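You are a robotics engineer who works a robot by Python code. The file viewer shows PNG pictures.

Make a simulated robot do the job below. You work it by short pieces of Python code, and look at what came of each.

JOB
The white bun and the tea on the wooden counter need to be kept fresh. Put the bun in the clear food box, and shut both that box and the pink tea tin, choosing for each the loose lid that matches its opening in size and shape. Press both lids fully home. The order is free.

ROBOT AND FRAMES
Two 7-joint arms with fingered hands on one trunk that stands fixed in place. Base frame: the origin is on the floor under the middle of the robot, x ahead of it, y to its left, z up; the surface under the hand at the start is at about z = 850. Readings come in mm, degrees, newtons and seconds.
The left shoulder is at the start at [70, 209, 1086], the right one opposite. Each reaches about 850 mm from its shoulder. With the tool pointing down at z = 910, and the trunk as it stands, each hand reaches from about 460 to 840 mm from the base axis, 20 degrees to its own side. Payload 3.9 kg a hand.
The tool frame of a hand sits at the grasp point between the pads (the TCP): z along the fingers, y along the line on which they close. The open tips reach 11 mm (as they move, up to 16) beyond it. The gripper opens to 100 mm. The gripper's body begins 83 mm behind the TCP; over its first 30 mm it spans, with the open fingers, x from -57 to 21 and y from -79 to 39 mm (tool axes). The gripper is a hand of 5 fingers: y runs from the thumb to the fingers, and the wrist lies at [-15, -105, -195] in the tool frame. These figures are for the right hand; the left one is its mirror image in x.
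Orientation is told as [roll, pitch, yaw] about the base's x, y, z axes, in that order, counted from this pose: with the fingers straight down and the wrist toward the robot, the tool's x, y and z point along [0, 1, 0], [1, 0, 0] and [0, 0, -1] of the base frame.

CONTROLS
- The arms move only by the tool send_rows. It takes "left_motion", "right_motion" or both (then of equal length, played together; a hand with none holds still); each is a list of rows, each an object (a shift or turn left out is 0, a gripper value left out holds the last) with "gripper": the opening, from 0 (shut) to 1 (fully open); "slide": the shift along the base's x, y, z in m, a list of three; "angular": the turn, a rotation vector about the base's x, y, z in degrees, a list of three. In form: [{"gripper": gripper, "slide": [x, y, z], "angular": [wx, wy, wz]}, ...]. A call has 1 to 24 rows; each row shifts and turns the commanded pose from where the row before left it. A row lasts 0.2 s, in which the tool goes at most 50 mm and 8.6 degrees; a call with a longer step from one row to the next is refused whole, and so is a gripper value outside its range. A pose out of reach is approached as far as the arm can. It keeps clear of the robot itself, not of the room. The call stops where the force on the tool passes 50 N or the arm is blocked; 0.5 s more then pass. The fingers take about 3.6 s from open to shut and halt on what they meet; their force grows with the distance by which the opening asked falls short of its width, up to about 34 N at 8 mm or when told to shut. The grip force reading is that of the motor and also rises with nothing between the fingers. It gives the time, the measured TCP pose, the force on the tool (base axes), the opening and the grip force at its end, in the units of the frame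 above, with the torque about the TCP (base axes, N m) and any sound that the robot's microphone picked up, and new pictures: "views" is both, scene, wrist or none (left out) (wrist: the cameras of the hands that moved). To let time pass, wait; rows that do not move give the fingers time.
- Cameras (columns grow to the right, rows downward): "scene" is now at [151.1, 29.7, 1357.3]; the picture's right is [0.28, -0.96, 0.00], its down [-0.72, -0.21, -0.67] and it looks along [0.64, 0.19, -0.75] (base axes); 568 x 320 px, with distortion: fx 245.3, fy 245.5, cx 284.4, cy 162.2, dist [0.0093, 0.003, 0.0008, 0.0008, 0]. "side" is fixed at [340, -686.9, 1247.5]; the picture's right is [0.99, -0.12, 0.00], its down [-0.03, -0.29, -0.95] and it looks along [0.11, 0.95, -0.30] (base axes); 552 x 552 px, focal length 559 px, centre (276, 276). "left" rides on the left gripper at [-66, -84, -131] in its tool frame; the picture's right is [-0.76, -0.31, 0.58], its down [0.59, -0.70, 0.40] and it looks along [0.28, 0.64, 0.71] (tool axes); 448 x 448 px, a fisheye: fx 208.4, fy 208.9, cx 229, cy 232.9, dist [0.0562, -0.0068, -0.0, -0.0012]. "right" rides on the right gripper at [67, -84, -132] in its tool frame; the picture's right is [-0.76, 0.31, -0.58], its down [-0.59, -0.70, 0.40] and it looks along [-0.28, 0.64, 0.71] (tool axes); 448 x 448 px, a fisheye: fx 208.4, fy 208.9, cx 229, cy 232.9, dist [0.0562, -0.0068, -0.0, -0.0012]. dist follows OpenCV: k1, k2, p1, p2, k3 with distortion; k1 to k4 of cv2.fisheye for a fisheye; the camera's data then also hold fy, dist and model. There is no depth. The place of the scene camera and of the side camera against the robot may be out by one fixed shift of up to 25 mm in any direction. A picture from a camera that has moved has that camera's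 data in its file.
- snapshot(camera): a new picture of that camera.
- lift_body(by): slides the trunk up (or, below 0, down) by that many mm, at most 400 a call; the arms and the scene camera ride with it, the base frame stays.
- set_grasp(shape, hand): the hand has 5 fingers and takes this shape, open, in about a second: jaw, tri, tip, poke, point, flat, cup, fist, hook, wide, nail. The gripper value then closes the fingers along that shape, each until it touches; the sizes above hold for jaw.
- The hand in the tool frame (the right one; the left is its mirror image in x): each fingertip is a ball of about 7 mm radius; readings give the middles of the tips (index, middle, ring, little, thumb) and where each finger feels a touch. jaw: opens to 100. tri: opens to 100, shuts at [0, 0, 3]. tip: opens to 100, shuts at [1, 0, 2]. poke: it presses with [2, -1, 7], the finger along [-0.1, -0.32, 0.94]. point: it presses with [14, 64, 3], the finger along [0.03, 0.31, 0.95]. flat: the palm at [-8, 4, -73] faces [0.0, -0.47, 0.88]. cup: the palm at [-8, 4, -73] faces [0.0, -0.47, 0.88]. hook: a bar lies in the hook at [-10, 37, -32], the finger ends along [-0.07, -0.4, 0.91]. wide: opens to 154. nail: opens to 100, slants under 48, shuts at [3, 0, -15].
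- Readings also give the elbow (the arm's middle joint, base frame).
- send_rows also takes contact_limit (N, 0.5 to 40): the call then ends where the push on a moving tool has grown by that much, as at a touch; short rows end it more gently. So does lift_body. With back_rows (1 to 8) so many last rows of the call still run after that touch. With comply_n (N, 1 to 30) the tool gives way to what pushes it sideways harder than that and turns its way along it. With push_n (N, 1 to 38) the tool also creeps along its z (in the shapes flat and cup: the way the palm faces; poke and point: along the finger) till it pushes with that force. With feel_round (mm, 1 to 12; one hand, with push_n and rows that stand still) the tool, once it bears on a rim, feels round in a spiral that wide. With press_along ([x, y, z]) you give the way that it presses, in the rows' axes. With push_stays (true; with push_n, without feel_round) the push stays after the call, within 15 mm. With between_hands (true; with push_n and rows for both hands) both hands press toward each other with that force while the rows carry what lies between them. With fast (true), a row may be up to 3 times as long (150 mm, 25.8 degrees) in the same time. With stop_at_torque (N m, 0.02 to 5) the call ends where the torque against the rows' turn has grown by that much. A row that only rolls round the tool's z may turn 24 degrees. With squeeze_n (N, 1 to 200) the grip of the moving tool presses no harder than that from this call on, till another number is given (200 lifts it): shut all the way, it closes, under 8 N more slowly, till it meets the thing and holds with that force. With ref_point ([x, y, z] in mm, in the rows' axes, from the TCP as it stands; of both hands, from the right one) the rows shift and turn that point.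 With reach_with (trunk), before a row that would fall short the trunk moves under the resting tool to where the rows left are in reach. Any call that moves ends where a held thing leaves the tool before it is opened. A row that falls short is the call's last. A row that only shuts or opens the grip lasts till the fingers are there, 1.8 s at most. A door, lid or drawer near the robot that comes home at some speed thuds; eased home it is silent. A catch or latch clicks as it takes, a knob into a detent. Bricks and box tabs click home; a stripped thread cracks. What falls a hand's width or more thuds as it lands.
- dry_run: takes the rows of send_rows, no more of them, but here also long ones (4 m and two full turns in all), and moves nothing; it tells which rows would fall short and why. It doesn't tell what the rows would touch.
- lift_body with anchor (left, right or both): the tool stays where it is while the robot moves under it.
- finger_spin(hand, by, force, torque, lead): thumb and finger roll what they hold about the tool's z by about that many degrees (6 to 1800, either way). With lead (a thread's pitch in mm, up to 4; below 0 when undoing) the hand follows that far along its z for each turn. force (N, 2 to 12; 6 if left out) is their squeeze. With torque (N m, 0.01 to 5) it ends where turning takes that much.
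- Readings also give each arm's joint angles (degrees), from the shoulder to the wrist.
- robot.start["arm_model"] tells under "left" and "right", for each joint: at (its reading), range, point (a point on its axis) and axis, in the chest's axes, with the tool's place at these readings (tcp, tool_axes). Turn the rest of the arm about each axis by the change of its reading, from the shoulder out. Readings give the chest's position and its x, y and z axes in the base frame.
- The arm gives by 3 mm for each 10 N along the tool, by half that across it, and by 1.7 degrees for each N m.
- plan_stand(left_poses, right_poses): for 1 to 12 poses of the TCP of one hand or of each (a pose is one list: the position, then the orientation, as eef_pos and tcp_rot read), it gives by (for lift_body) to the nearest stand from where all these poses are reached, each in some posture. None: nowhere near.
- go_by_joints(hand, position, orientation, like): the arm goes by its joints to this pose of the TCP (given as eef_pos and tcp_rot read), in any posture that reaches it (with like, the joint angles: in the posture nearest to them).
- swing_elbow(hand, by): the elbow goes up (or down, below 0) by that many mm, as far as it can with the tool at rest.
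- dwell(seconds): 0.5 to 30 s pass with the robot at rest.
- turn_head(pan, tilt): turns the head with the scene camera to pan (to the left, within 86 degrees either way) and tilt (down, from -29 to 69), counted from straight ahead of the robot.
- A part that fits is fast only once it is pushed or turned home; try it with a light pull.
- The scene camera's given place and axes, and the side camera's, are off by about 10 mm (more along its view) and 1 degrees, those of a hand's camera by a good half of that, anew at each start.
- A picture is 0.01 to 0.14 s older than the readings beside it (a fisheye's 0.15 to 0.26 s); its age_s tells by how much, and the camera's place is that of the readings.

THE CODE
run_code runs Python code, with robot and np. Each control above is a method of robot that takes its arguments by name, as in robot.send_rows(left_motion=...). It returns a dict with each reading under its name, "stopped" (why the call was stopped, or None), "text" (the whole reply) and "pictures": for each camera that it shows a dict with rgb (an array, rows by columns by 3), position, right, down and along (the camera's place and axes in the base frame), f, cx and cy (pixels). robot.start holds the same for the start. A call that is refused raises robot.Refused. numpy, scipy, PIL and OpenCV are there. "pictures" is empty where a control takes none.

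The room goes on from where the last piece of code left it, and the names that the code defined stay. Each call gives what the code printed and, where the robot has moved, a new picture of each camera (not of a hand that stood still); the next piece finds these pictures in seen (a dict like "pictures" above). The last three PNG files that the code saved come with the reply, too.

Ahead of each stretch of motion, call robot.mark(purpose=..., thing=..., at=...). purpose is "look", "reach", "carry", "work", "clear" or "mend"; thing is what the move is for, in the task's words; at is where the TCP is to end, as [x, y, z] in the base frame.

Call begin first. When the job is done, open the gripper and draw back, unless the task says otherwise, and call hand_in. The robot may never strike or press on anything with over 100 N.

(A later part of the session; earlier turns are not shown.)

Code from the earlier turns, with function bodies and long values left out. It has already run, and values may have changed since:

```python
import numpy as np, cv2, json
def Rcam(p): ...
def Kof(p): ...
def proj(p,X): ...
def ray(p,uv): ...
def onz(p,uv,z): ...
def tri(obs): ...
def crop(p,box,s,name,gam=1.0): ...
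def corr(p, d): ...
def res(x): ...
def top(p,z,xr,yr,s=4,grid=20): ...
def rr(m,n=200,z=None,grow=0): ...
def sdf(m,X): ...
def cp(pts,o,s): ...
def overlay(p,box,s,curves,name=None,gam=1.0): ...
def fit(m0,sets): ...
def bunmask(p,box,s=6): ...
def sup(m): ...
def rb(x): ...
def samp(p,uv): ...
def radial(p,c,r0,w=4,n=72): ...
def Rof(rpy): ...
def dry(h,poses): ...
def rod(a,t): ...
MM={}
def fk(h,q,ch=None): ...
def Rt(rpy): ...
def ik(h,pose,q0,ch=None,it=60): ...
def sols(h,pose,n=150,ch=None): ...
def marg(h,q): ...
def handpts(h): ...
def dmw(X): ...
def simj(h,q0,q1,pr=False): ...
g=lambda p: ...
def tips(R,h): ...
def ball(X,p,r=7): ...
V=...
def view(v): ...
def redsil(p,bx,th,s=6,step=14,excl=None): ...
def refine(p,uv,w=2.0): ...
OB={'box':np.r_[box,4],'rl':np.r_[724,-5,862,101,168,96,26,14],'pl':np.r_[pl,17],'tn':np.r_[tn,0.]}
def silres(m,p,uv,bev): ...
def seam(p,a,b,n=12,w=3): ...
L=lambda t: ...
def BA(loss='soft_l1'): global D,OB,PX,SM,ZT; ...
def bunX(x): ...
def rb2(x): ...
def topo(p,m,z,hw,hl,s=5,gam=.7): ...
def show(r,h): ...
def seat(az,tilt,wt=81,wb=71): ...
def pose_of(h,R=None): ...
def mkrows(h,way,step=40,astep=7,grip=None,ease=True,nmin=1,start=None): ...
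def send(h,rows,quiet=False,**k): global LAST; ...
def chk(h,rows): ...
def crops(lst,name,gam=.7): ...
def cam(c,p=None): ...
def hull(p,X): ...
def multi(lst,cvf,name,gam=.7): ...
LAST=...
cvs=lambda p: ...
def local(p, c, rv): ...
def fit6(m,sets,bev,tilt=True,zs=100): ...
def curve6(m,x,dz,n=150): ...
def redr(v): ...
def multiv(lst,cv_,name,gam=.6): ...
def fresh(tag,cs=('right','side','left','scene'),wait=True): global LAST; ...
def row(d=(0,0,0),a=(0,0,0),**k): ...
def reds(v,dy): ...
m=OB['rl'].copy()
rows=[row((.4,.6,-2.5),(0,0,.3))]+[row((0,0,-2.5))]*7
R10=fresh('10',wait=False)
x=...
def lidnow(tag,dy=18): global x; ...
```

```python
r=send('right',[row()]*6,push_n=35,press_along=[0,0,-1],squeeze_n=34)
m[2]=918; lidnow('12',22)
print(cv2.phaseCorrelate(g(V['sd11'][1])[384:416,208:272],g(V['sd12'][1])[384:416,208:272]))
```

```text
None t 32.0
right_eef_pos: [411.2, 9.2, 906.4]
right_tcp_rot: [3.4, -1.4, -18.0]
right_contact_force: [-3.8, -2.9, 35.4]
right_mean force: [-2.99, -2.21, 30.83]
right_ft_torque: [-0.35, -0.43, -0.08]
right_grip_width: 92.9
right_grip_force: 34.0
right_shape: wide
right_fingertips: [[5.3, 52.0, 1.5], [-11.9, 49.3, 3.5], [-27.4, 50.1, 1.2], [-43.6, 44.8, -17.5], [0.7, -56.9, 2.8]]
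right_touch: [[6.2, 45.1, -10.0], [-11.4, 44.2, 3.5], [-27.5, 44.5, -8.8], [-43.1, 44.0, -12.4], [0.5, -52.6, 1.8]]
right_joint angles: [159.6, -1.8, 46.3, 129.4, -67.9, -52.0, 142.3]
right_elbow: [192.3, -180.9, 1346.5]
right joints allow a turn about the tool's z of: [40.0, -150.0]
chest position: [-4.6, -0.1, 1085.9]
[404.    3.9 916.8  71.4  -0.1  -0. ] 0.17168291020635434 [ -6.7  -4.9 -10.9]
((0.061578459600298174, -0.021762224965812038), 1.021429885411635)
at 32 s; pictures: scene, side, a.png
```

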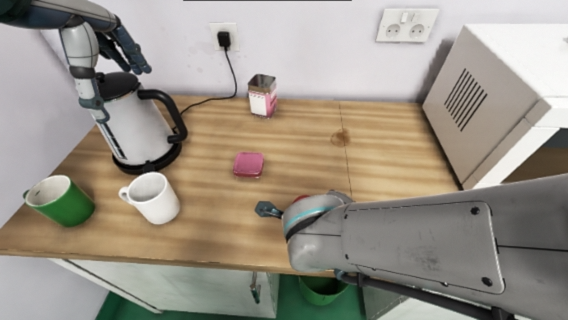

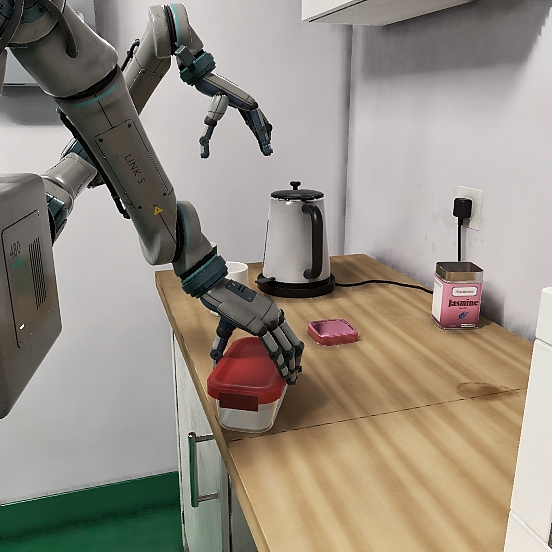

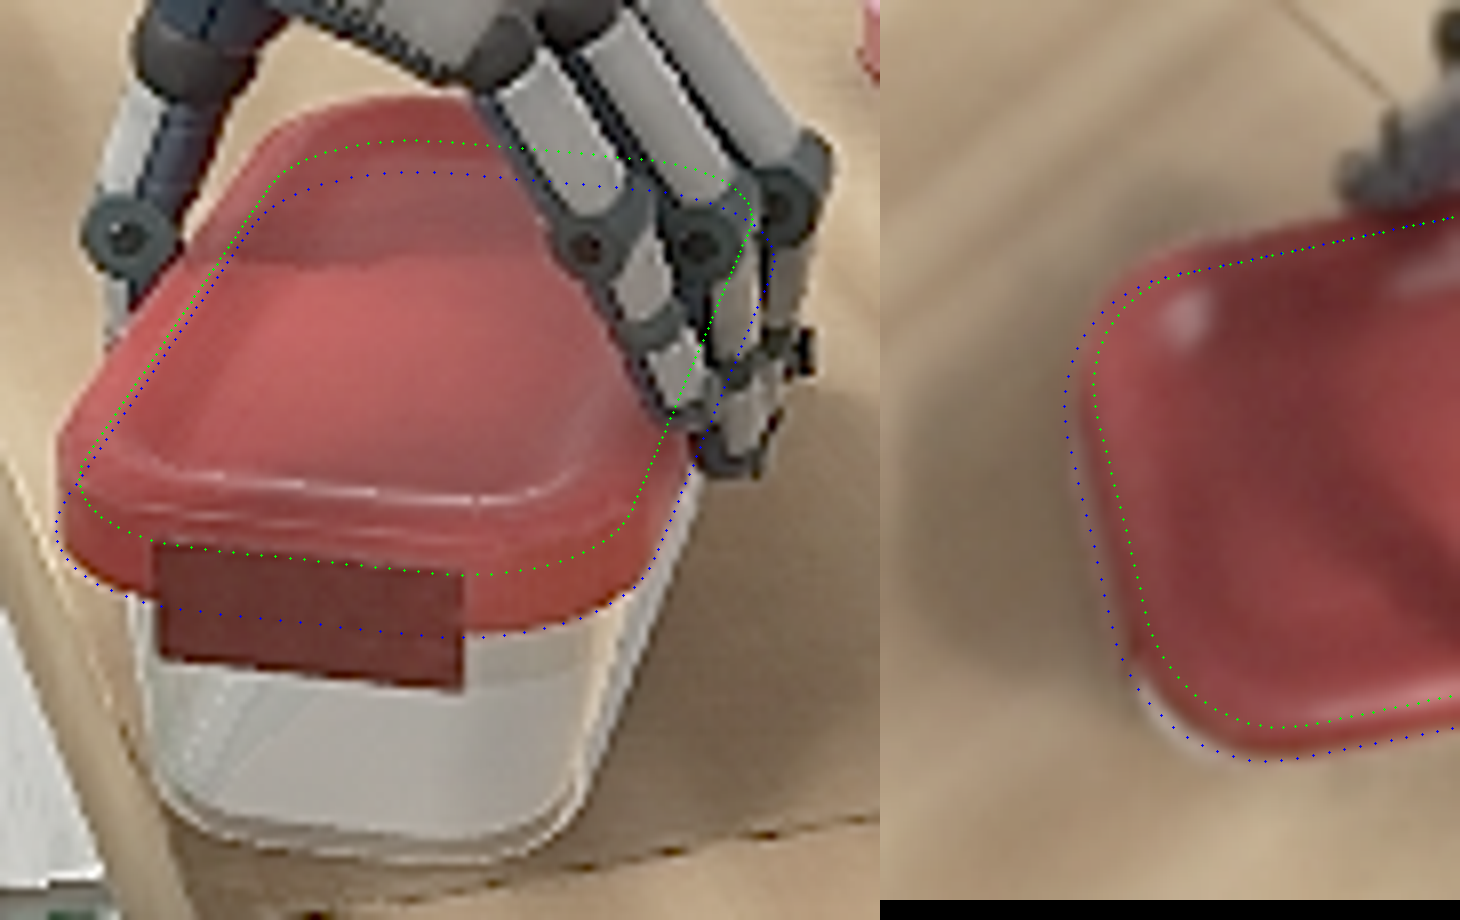

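```python
r=send('right',[row((0,0,4))]*4)
lidnow('13',20)
print('lid',cv2.phaseCorrelate(g(V['sd12'][1])[380:412,208:272],g(V['sd13'][1])[380:412,208:272]))
crops([(V['sd12'][1],(200,370,300,445),8),(V['sd13'][1],(200,370,300,445),8)],'a.png',1)
```

```text
None t 33.3
right_eef_pos: [409.8, 9.2, 908.6]
right_tcp_rot: [3.2, 0.2, -18.0]
right_contact_force: [0.6, 0.5, 1.0]
right_ft_torque: [-0.03, -0.1, 0.01]
right_grip_width: 93.5
right_grip_force: 34.1
right_shape: wide
right_fingertips: [[5.8, 52.3, 0.8], [-11.2, 49.8, 3.9], [-27.4, 50.1, 1.2], [-43.5, 44.5, -16.4], [1.1, -57.2, 3.1]]
right_touch: [[5.6, 44.7, -8.0], [-11.4, 45.0, 2.9], [-26.8, 44.9, -8.0], [-43.3, 44.1, -10.3], [1.0, -53.1, 0.2]]
right_joint angles: [158.6, 1.0, 47.1, 129.4, -66.5, -54.3, 140.7]
right_elbow: [193.2, -190.6, 1347.4]
right joints allow a turn about the tool's z of: [50.0, -60.0]
chest position: [0.4, 0.2, 1085.7]
[404.8   4.7 917.4  71.2   0.5   1.6] 0.20399741477945607 [-5.3 -3.4 -9.1]
lid ((-0.041178434479824944, -0.755449460814976), 0.9689715001732111)
at 33 s; pictures: scene, left, side, a.png
```

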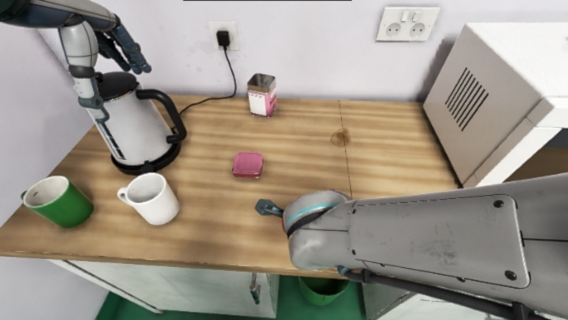

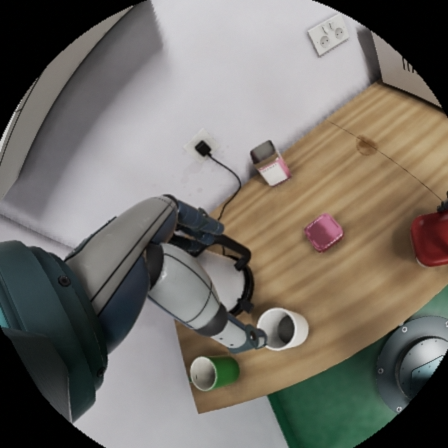

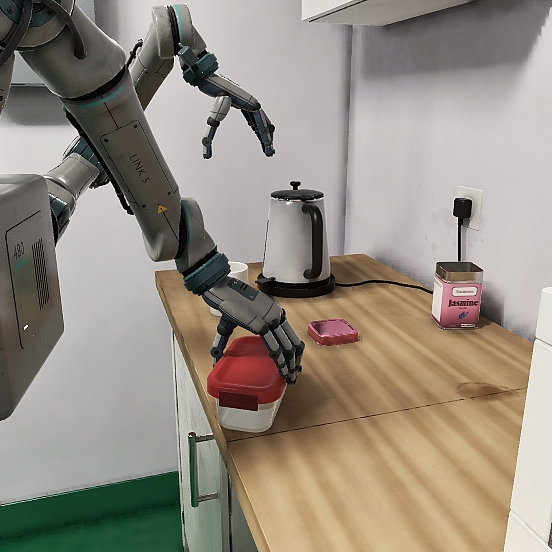

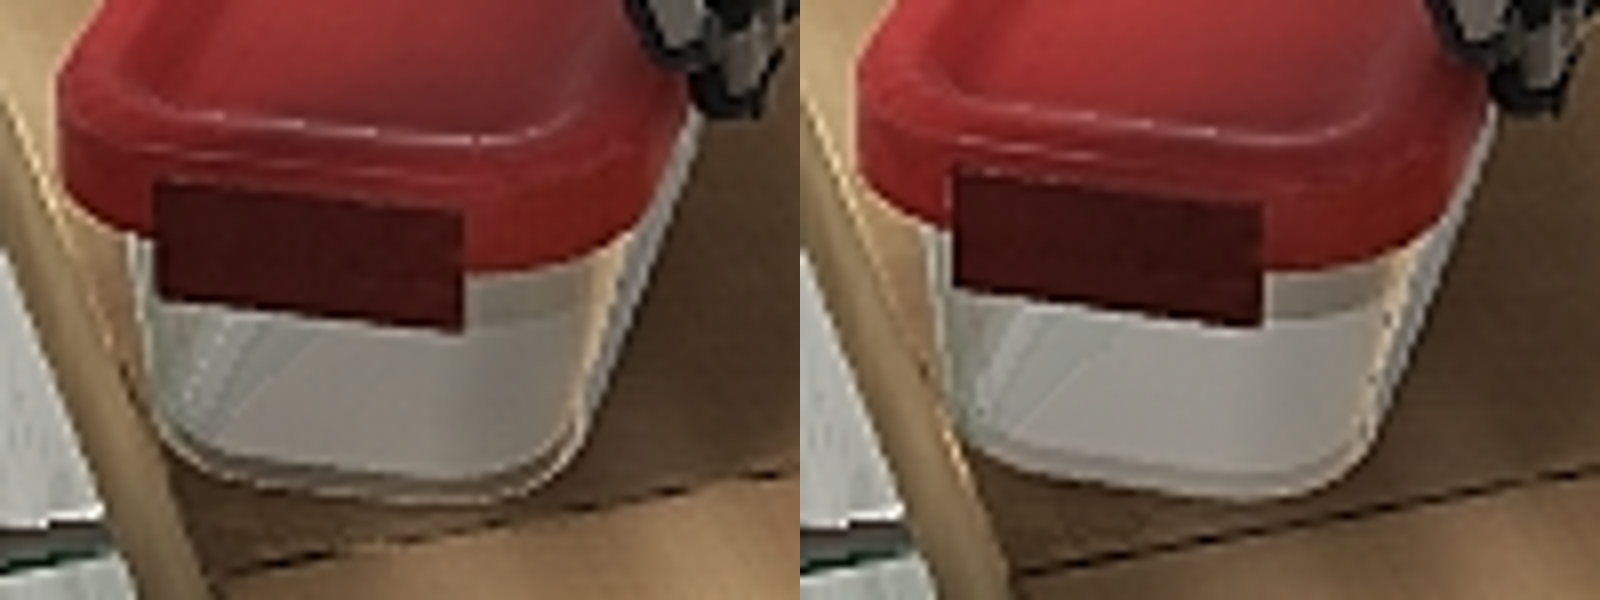

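```python
r=send('right',[row((0,0,2.5),(0,-.6,0))]*2+[row()])
lidnow('14',17)
crops([(V['sd12'][1],(200,370,300,445),8),(V['sd14'][1],(200,370,300,445),8)],'a.png',1)
```

```text
None t 34.3
right_eef_pos: [410.4, 7.3, 912.4]
right_tcp_rot: [3.7, -0.6, -18.0]
right_contact_force: [0.6, -0.2, -1.0]
right_ft_torque: [-0.02, 0.02, -0.02]
right_grip_width: 93.5
right_grip_force: 33.7
right_shape: wide
right_fingertips: [[5.8, 52.3, 0.8], [-11.2, 49.8, 3.9], [-27.4, 50.1, 1.2], [-43.5, 44.5, -16.4], [1.1, -57.2, 3.1]]
right_touch: [[6.4, 45.1, -7.6], [-11.7, 44.2, 2.7], [-28.2, 44.7, -8.3], [-43.6, 43.3, -11.7], [1.0, -52.9, 1.5]]
right_joint angles: [159.6, 1.0, 47.3, 130.1, -67.0, -54.0, 141.5]
right_elbow: [191.9, -188.4, 1349.9]
right joints allow a turn about the tool's z of: [50.0, -70.0]
chest position: [0.6, 0.3, 1085.9]
[404.9   4.2 921.9  71.1  -0.2   0.6] 0.21681916176112365 [-4.  -4.2 -9.8]
at 34 s; pictures: scene, right, side, a.png
```

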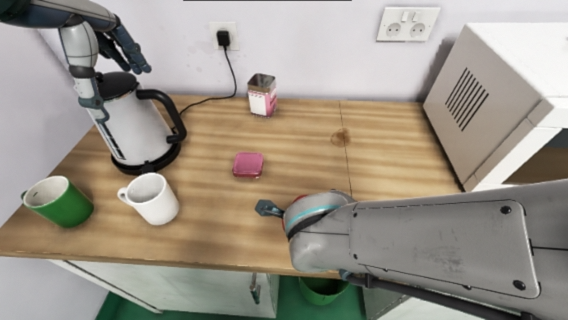

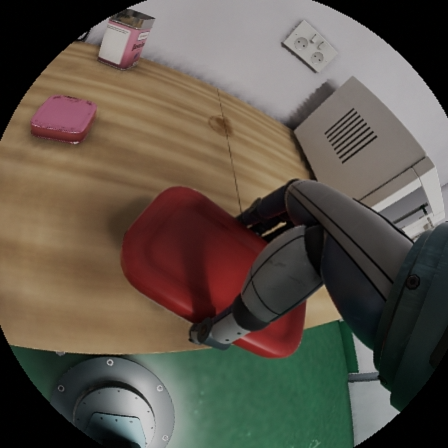

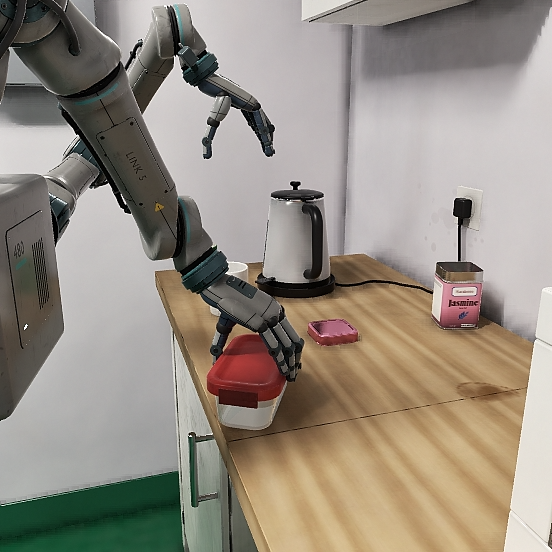

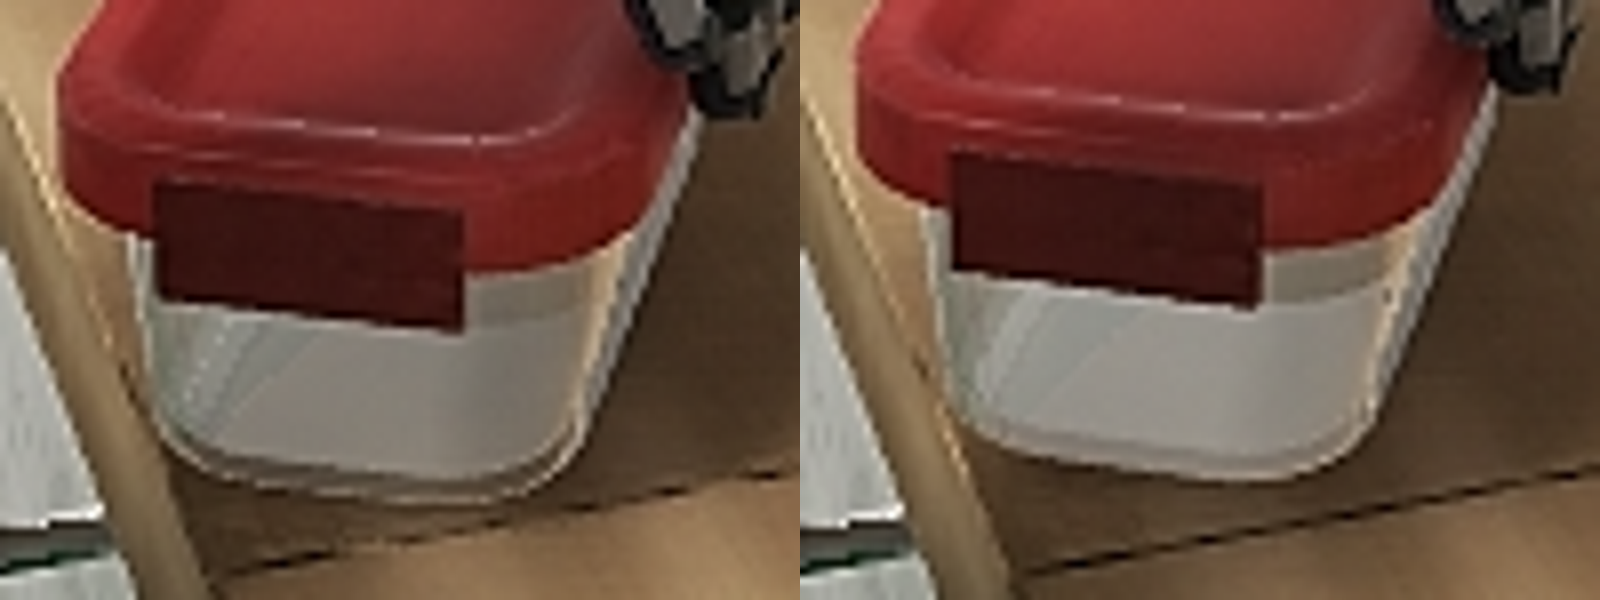

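```python
r=send('right',[row((0,0,-2.5))]*2,quiet=True); print(r['right_eef_pos'],r['right_contact_force'])
robot.mark(purpose='clear',thing='clear food box',at=[470,-150,1020])
r=send('right',[dict(gripper=0.8)],quiet=True); print(r['right_grip_width'],r['right_contact_force'])
rows=mkrows('right',[[411,7,950,2,0,-17],[470,-150,1020,0,0,8]],step=32)
if chk('right',rows): r=send('right',rows)
m_=MM['left']
def reachmax():
    out=[]
    for j4 in range(2,40,2):
        q=m_['at'].copy(); q[3]=j4; P=fk('left',q)[2]; out.append((j4,round(np.linalg.norm(P[5]-P[1]),1)))
    return out
print(reachmax())
p,R,P,A=fk('left',m_['at']); wl=(P[5]-p)@R; sh=P[1]; print(wl,sh)
for yaw in (-4.4,85.6):
  for roll in ((0,13,20,30) if yaw<0 else (-20,-30,-35,-40,-45)):
    print(yaw,roll,[(pt,round(np.linalg.norm(np.array([814,271,975])+Rt([roll,pt,yaw])@wl-sh))) for pt in (0,-3,-5,-8,-10)])
```

```text
[409.3, 7.7, 908.2] [-0.2, 0.0, 1.7]
124.0 [0.0, -0.1, 0.7]
9 every row is in reach
None t 38.8
right_eef_pos: [470.1, -151.0, 1019.2]
right_tcp_rot: [0.1, -0.3, 8.0]
right_contact_force: [0.3, 0.5, 0.0]
right_ft_torque: [-0.01, 0.0, 0.06]
right_grip_width: 123.6
right_grip_force: 0.0
right_shape: wide
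right_fingertips: [[5.9, 67.6, -8.5], [-11.3, 69.2, -2.6], [-27.5, 68.9, -6.1], [-42.5, 65.4, -29.1], [0.2, -69.9, -3.2]]
right_joint angles: [154.8, 59.5, 46.0, 129.1, -68.7, -72.8, 77.4]
right_elbow: [159.4, -446.7, 1226.5]
right joints allow a turn about the tool's z of: [120.0, -300.0]
chest position: [0.4, 0.5, 1086.0]
[(2, np.float64(626.0)), (4, np.float64(626.7)), (6, np.float64(627.3)), (8, np.float64(627.7)), (10, np.float64(627.9)), (12, np.float64(627.8)), (14, np.float64(627.6)), (16, np.float64(627.3)), (18, np.float64(626.7)), (20, np.float64(625.9)), (22, np.float64(625.0)), (24, np.float64(623.8)), (26, np.float64(622.5)), (28, np.float64(620.9)), (30, np.float64(619.2)), (32, np.float64(617.3)), (34, np.float64(615.3)), (36, np.float64(613.0)), (38, np.float64(610.5))]
[  15.  -105.2 -195. ] [  68.9  208.2 1086.2]
-4.4 0 [(0, 652), (-3, 642), (-5, 635), (-8, 625), (-10, 619)]
-4.4 13 [(0, 645), (-3, 634), (-5, 627), (-8, 617), (-10, 611)]
-4.4 20 [(0, 641), (-3, 631), (-5, 624), (-8, 614), (-10, 608)]
-4.4 30 [(0, 637), (-3, 628), (-5, 621), (-8, 612), (-10, 606)]
85.6 -20 [(0, 661), (-3, 660), (-5, 660), (-8, 659), (-10, 659)]
85.6 -30 [(0, 630), (-3, 629), (-5, 629), (-8, 629), (-10, 628)]
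85.6 -35 [(0, 615), (-3, 615), (-5, 615), (-8, 614), (-10, 614)]
85.6 -40 [(0, 602), (-3, 602), (-5, 602), (-8, 601), (-10, 601)]
85.6 -45 [(0, 590), (-3, 590), (-5, 590), (-8, 590), (-10, 590)]
at 39 s; pictures: scene, right, side
```

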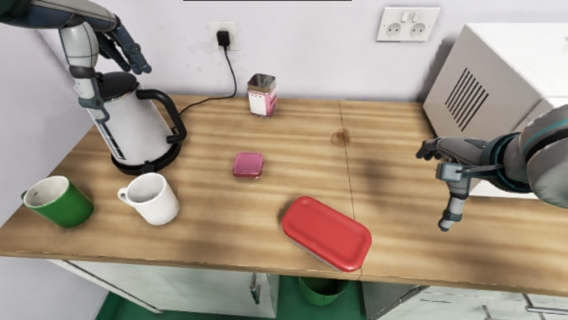

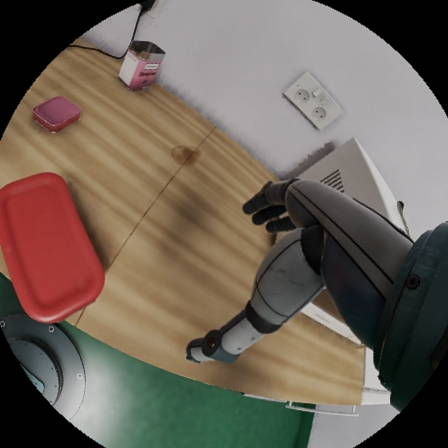

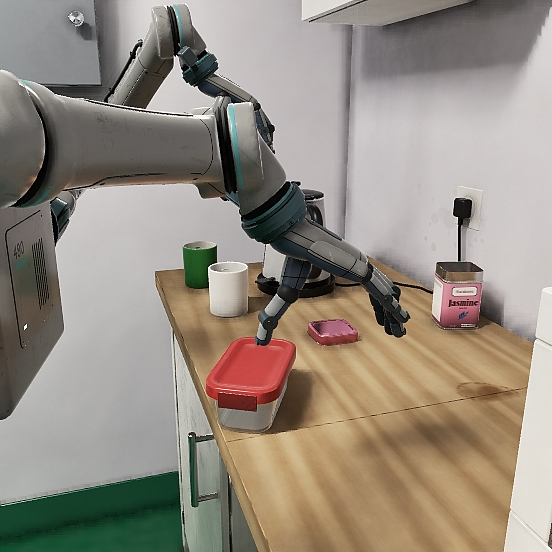

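```python
rows=mkrows('left',[[740,277,1050,4,-10,-2],[808,271,992,5,-12,-4.4]],step=44,grip=0.88)
if chk('left',rows):
    robot.mark(purpose='reach',thing='pink tea tin',at=[813,271,953])
    LAST=robot.set_grasp(shape='tri',hand='left')
    r=send('left',rows+[row()])
    R15=fresh('15',wait=False)
    tcv=lambda o:[rr(o[:7],100),rr(o[:7],100,z=850,grow=2)]
    multiv([('l15',(150,170,330,380),5),('sd15',(400,190,520,335),7)],tcv(OB['tn']),'a.png')
```

```text
12 every row is in reach
None t 42.7
left_eef_pos: [806.6, 271.5, 992.5]
left_tcp_rot: [5.1, -12.0, -4.3]
left_contact_force: [-0.5, 0.4, 0.3]
left_ft_torque: [0.0, 0.01, 0.01]
left_grip_width: 88.4
left_grip_force: 0.1
left_shape: tri
left_fingertips: [[-9.1, 50.1, 1.3], [8.7, 50.7, 3.8], [22.5, -17.1, -40.1], [33.5, -16.5, -48.8], [0.3, -51.7, 2.8]]
left_joint angles: [99.8, 30.1, 83.8, 43.2, -82.8, -55.9, 27.4]
left_elbow: [328.7, 330.6, 1129.3]
left joints allow a turn about the tool's z of: [20.0, -50.0]
chest position: [0.3, 0.3, 1085.8]
at 43 s; pictures: scene, left, side, a.png
```

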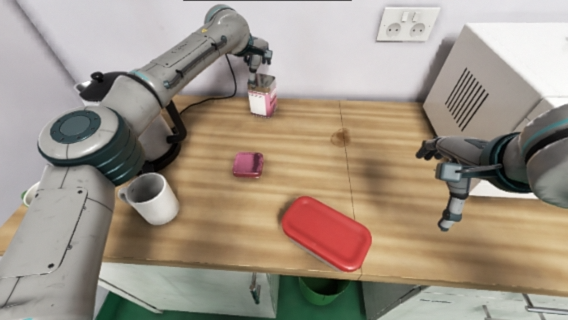

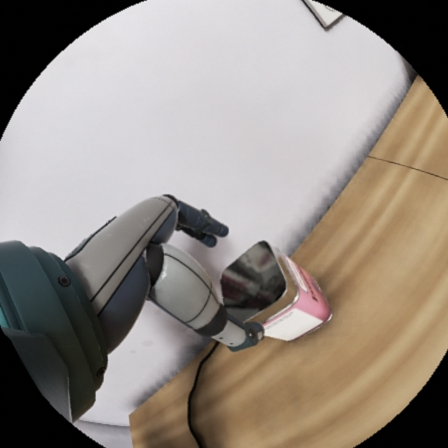

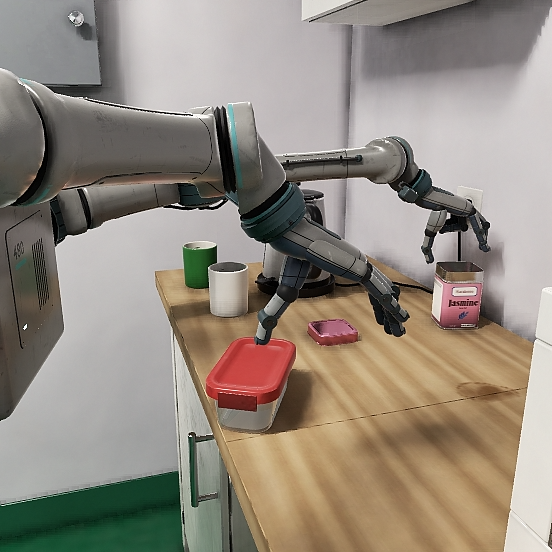

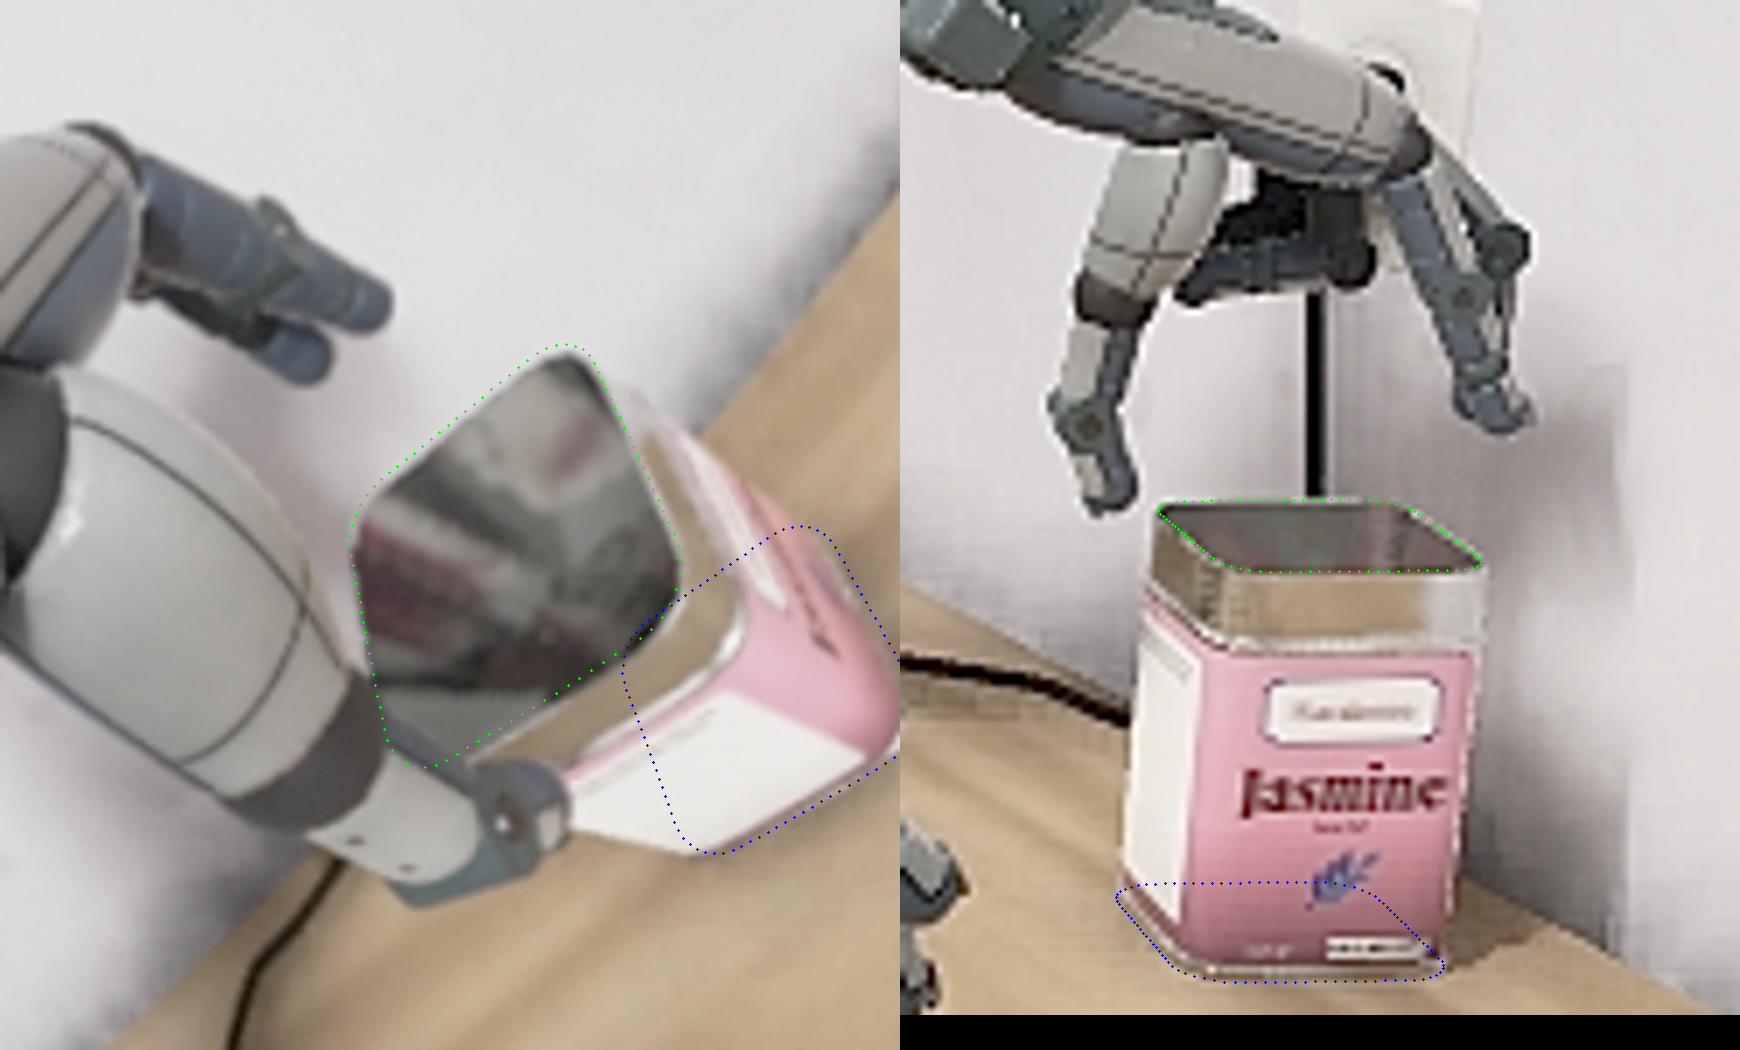

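```python
rows=mkrows('left',[[812,271,978,5,-12,-4.4],[812.5,271,952,5,-12,-4.4]],step=14)
if chk('left',rows):
    r=send('left',rows,quiet=True); print(r['left_eef_pos'],r['left_contact_force'])
    if np.linalg.norm(r['left_contact_force'])<3:
        r=send('left',[dict(gripper=0.6)],squeeze_n=9)
        fresh('16',('left','side'),wait=False)
        multiv([('l16',(150,170,330,380),5),('sd16',(400,190,520,335),7)],tcv(OB['tn']),'a.png')
```

```text
5 every row is in reach
[813.0, 271.0, 953.3] [-0.6, 0.6, 0.0]
None t 45.1
left_eef_pos: [813.1, 271.0, 953.5]
left_tcp_rot: [5.0, -11.9, -4.7]
left_contact_force: [1.0, 0.4, -0.6]
left_mean force: [-0.13, -0.18, 0.01]
left_ft_torque: [-0.01, 0.09, -0.02]
left_grip_width: 69.7
left_grip_force: 9.1
left_shape: tri
left_fingertips: [[-7.9, 43.2, 2.7], [8.8, 41.8, 4.2], [24.7, -18.2, -44.0], [31.6, -17.7, -55.4], [0.6, -44.5, 2.8]]
left_touch: [[-9.0, 37.9, -3.3], [9.0, 37.0, 3.4], -, -, [-0.1, -39.1, 4.3]]
left_joint angles: [96.5, 29.0, 81.9, 41.4, -83.2, -50.6, 25.3]
left_elbow: [335.5, 320.3, 1112.4]
left joints allow a turn about the tool's z of: [20.0, -50.0]
chest position: [0.5, 0.3, 1085.8]
at 45 s; pictures: scene, left, side, a.png
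```

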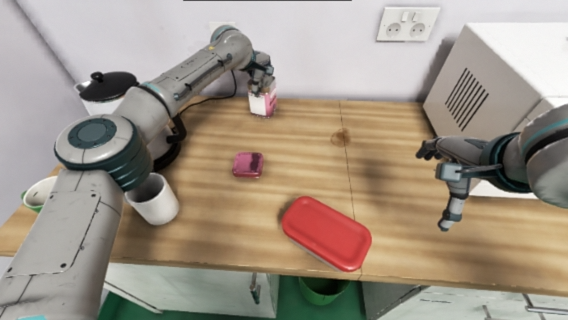

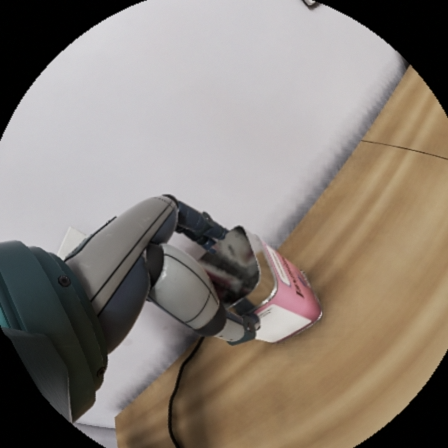

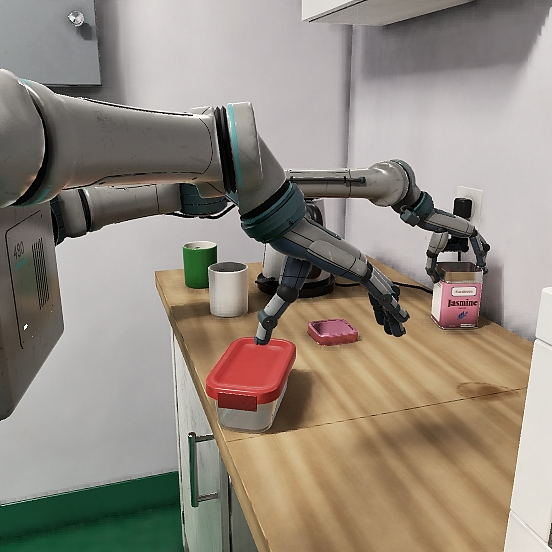

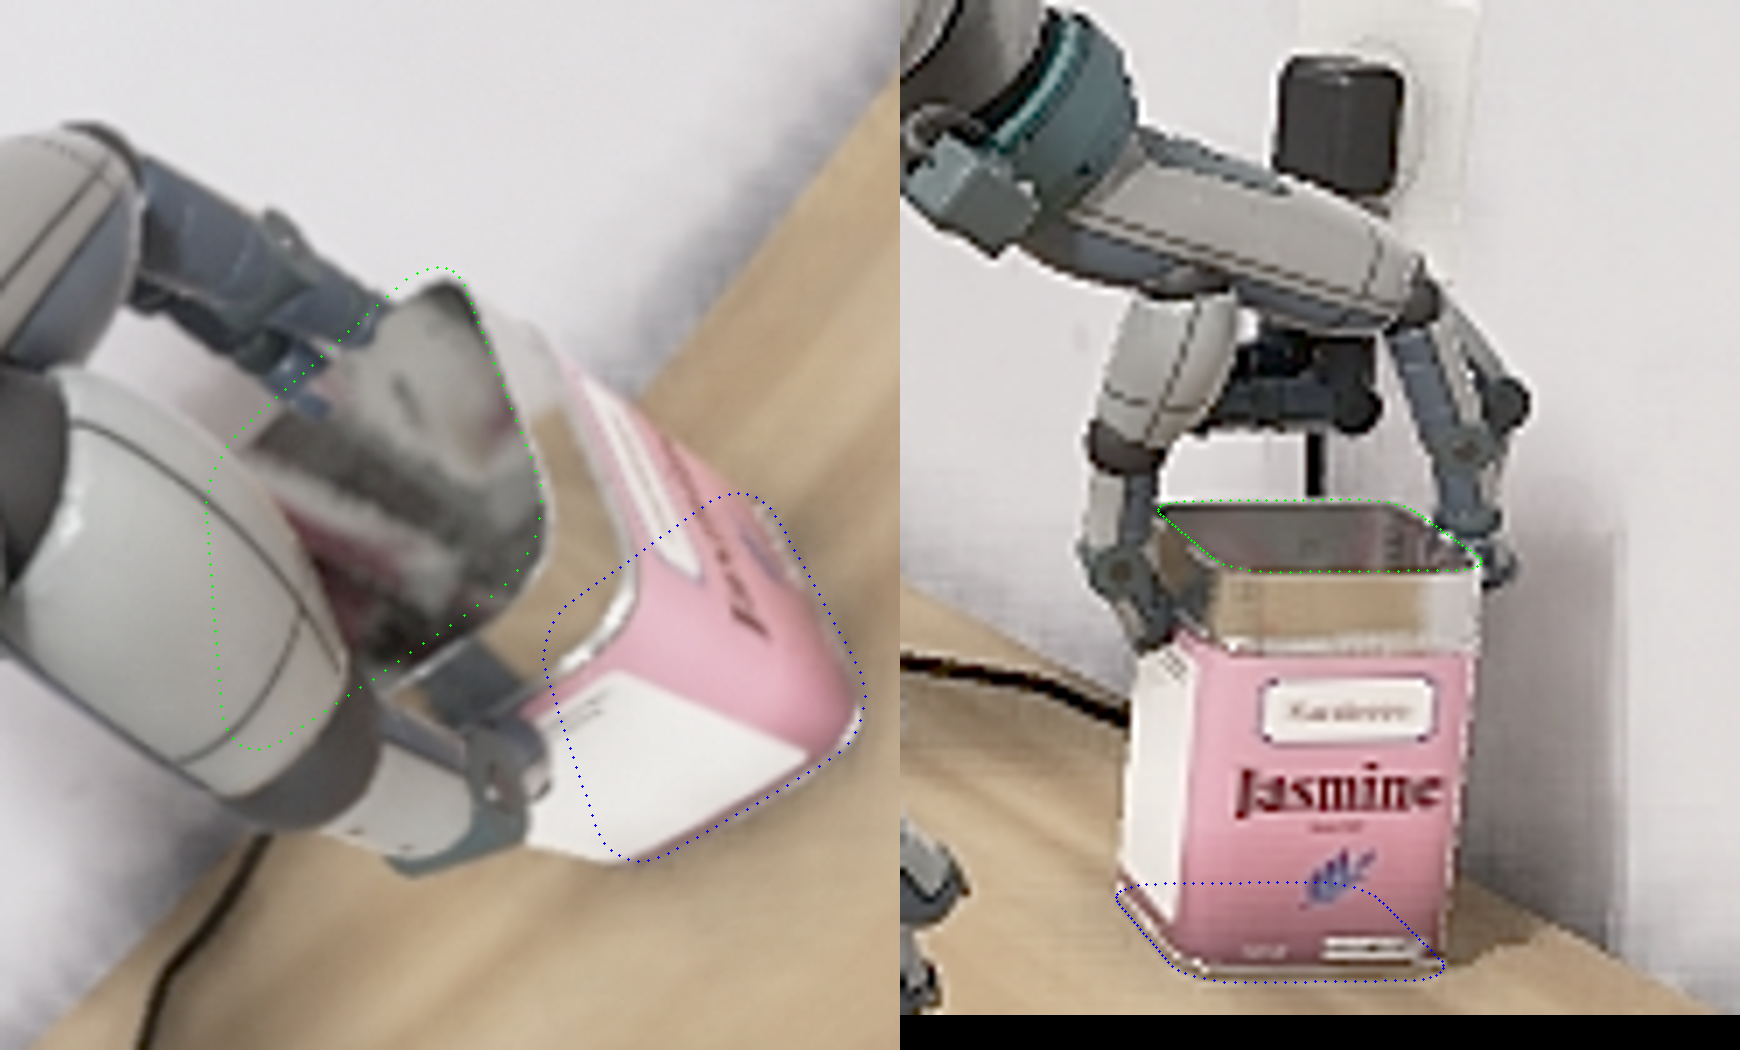

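```python
rows=mkrows('left',[[808,270.5,960,5,-12,-3],[776,267.5,960,5,-12,6],[771.5,267,952.8,5,-12,7]],step=9,astep=3)
if chk('left',rows):
    robot.mark(purpose='carry',thing='pink tea tin',at=[771,267,953])
    r=send('left',rows+[row()])
    fresh('17',('left','side'),wait=False)
    t2=OB['tn'].copy(); t2[:2]=[770,267]; t2[3]=7
    multiv([('l17',(150,170,330,380),5),('sd17',(380,190,520,335),7)],tcv(t2),'a.png')
```

```text
7 every row is in reach
None t 47.2
left_eef_pos: [772.5, 266.4, 952.9]
left_tcp_rot: [5.0, -11.9, 7.1]
left_contact_force: [-0.7, 0.6, -0.6]
left_ft_torque: [0.02, 0.07, -0.04]
left_grip_width: 68.9
left_grip_force: 9.6
left_shape: tri
left_fingertips: [[-8.7, 44.3, 2.8], [8.8, 41.8, 4.2], [22.5, -19.4, -54.2], [32.8, -17.4, -62.4], [0.6, -44.5, 2.8]]
left_touch: [[-9.0, 37.8, -4.0], [8.9, 36.8, 3.0], -, -, [0.4, -38.7, 3.8]]
left_joint angles: [102.4, 37.5, 74.6, 63.8, -97.8, -59.3, 60.3]
left_elbow: [315.2, 365.0, 1130.6]
left joints allow a turn about the tool's z of: [60.0, -60.0]
chest position: [0.5, 0.4, 1085.4]
at 47 s; pictures: scene, left, side, a.png
```

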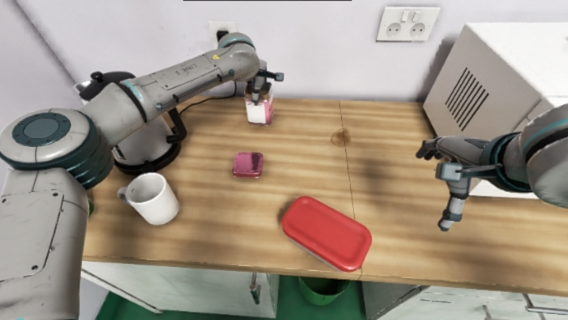

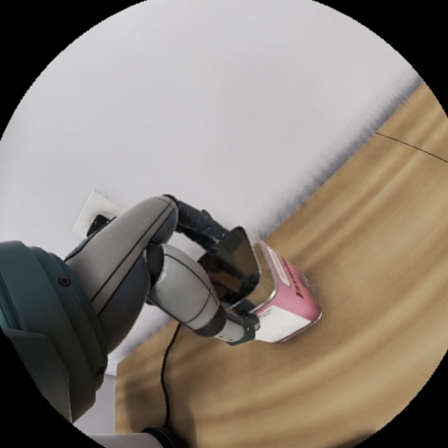

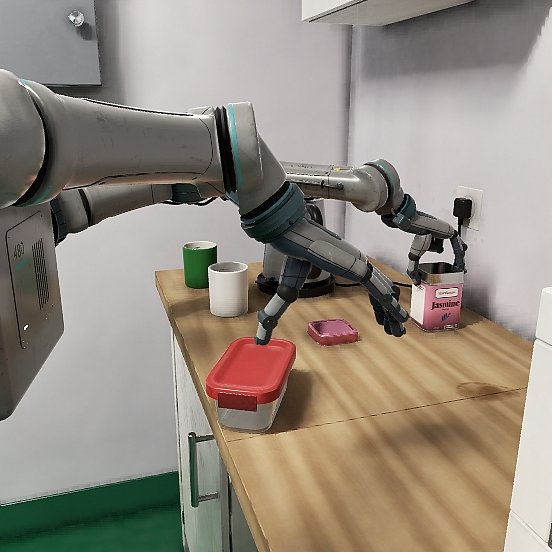

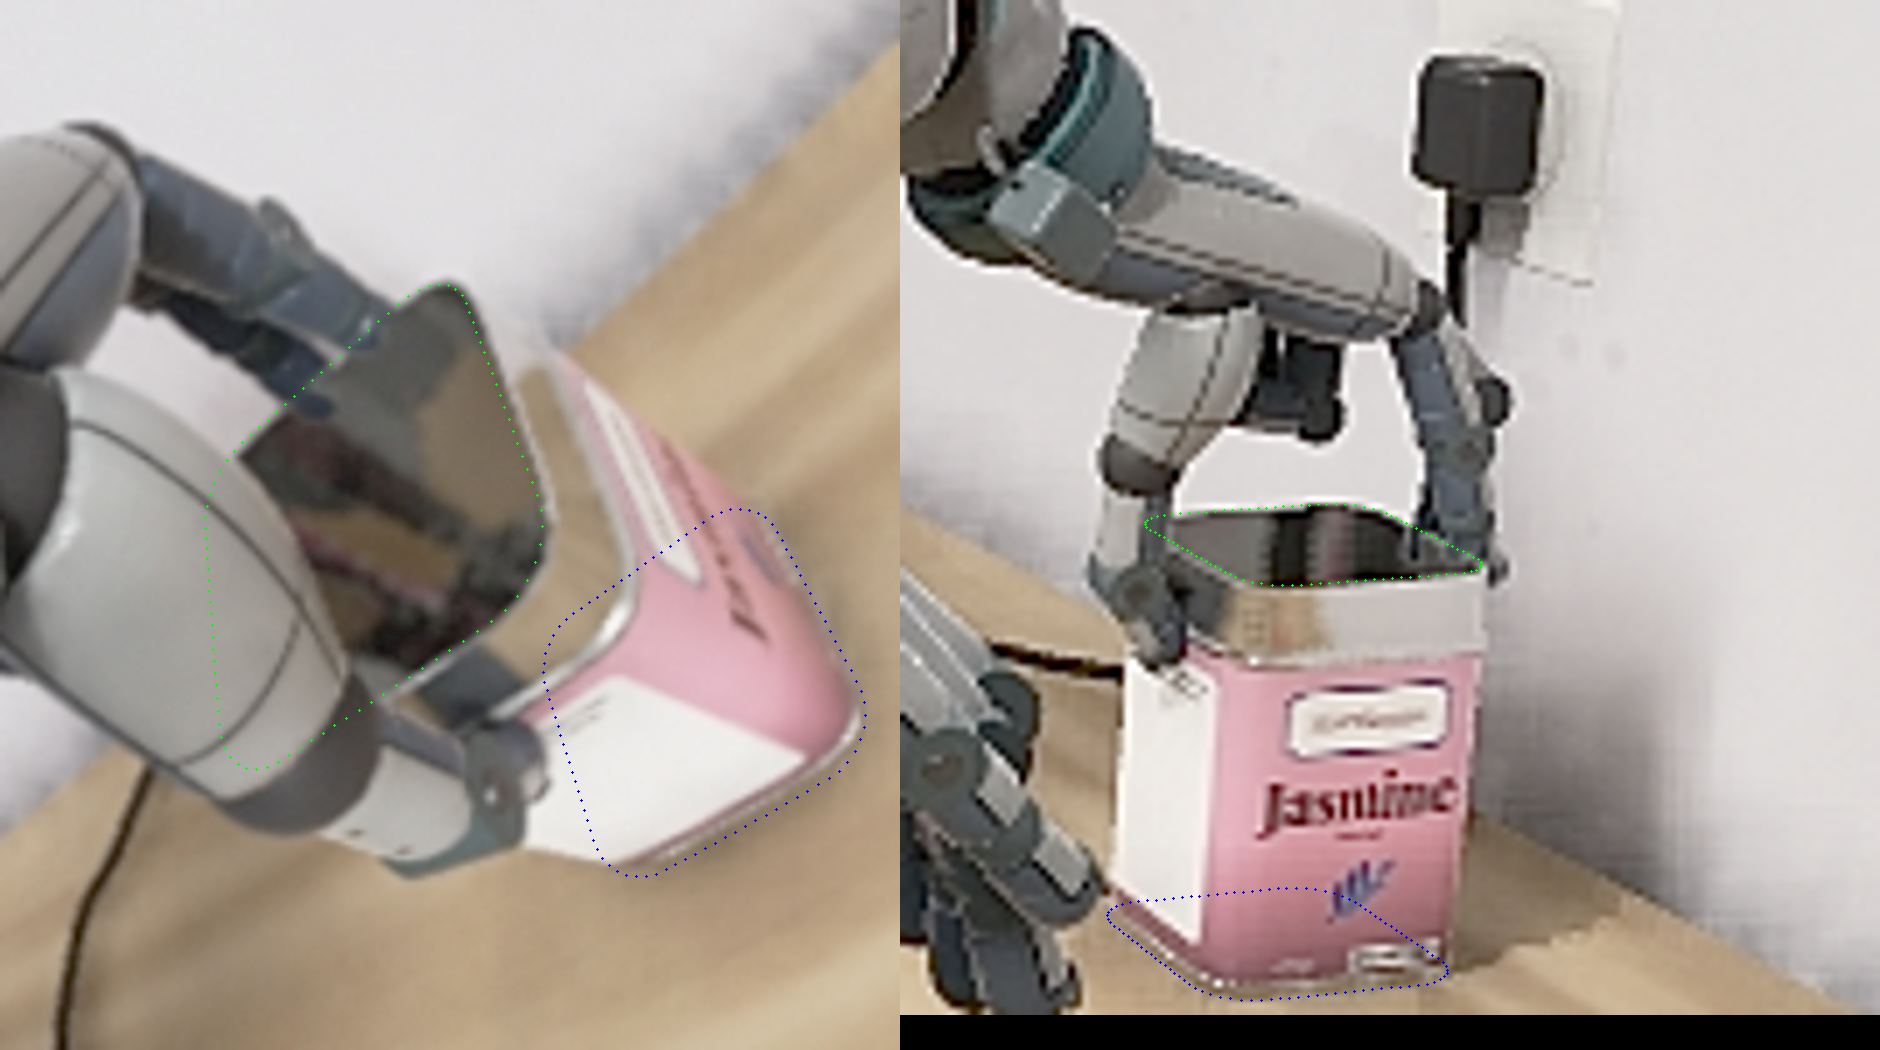

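```python
r=send('left',[row((0,0,-1.2))],quiet=True); print(r['left_eef_pos'],r['left_contact_force'])
robot.mark(purpose='clear',thing='pink tea tin',at=[770,267,995])
r=send('left',[dict(gripper=0.97)],quiet=True); print(r['left_grip_width'],r['left_contact_force'])
rows=mkrows('left',[[771,266.5,995,4,-3,7]],step=16)
if chk('left',rows):
    r=send('left',rows+[row()])
    R18=fresh('18',wait=False)
    multiv([('l18',(190,220,340,380),7),('sd18',(395,240,480,335),9)],tcv(t2),'a.png')
    crops([(V['l18'][1],(195,220,305,330),10),(V['sd18'][1],(410,250,475,290),12)],'b.png',.8)
```

```text
[771.2, 266.4, 952.1] [1.3, 1.1, 1.2]
98.4 [-0.3, 0.2, -0.2]
4 every row is in reach
None t 51.3
left_eef_pos: [771.1, 264.6, 993.0]
left_tcp_rot: [3.9, -3.3, 7.2]
left_contact_force: [-0.4, 0.6, 1.0]
left_ft_torque: [0.02, 0.0, -0.02]
left_grip_width: 98.4
left_grip_force: 0.1
left_shape: tri
left_fingertips: [[-8.4, 54.2, 0.7], [8.3, 55.1, 3.6], [24.5, -15.8, -40.5], [33.0, -15.4, -49.0], [0.1, -55.7, 3.0]]
left_joint angles: [104.6, 30.0, 78.3, 48.4, -79.7, -71.0, 48.1]
left_elbow: [325.7, 326.3, 1146.3]
left joints allow a turn about the tool's z of: [30.0, -40.0]
chest position: [0.4, 0.4, 1085.4]
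at 51 s; pictures: scene, left, side, a.png, b.png
```

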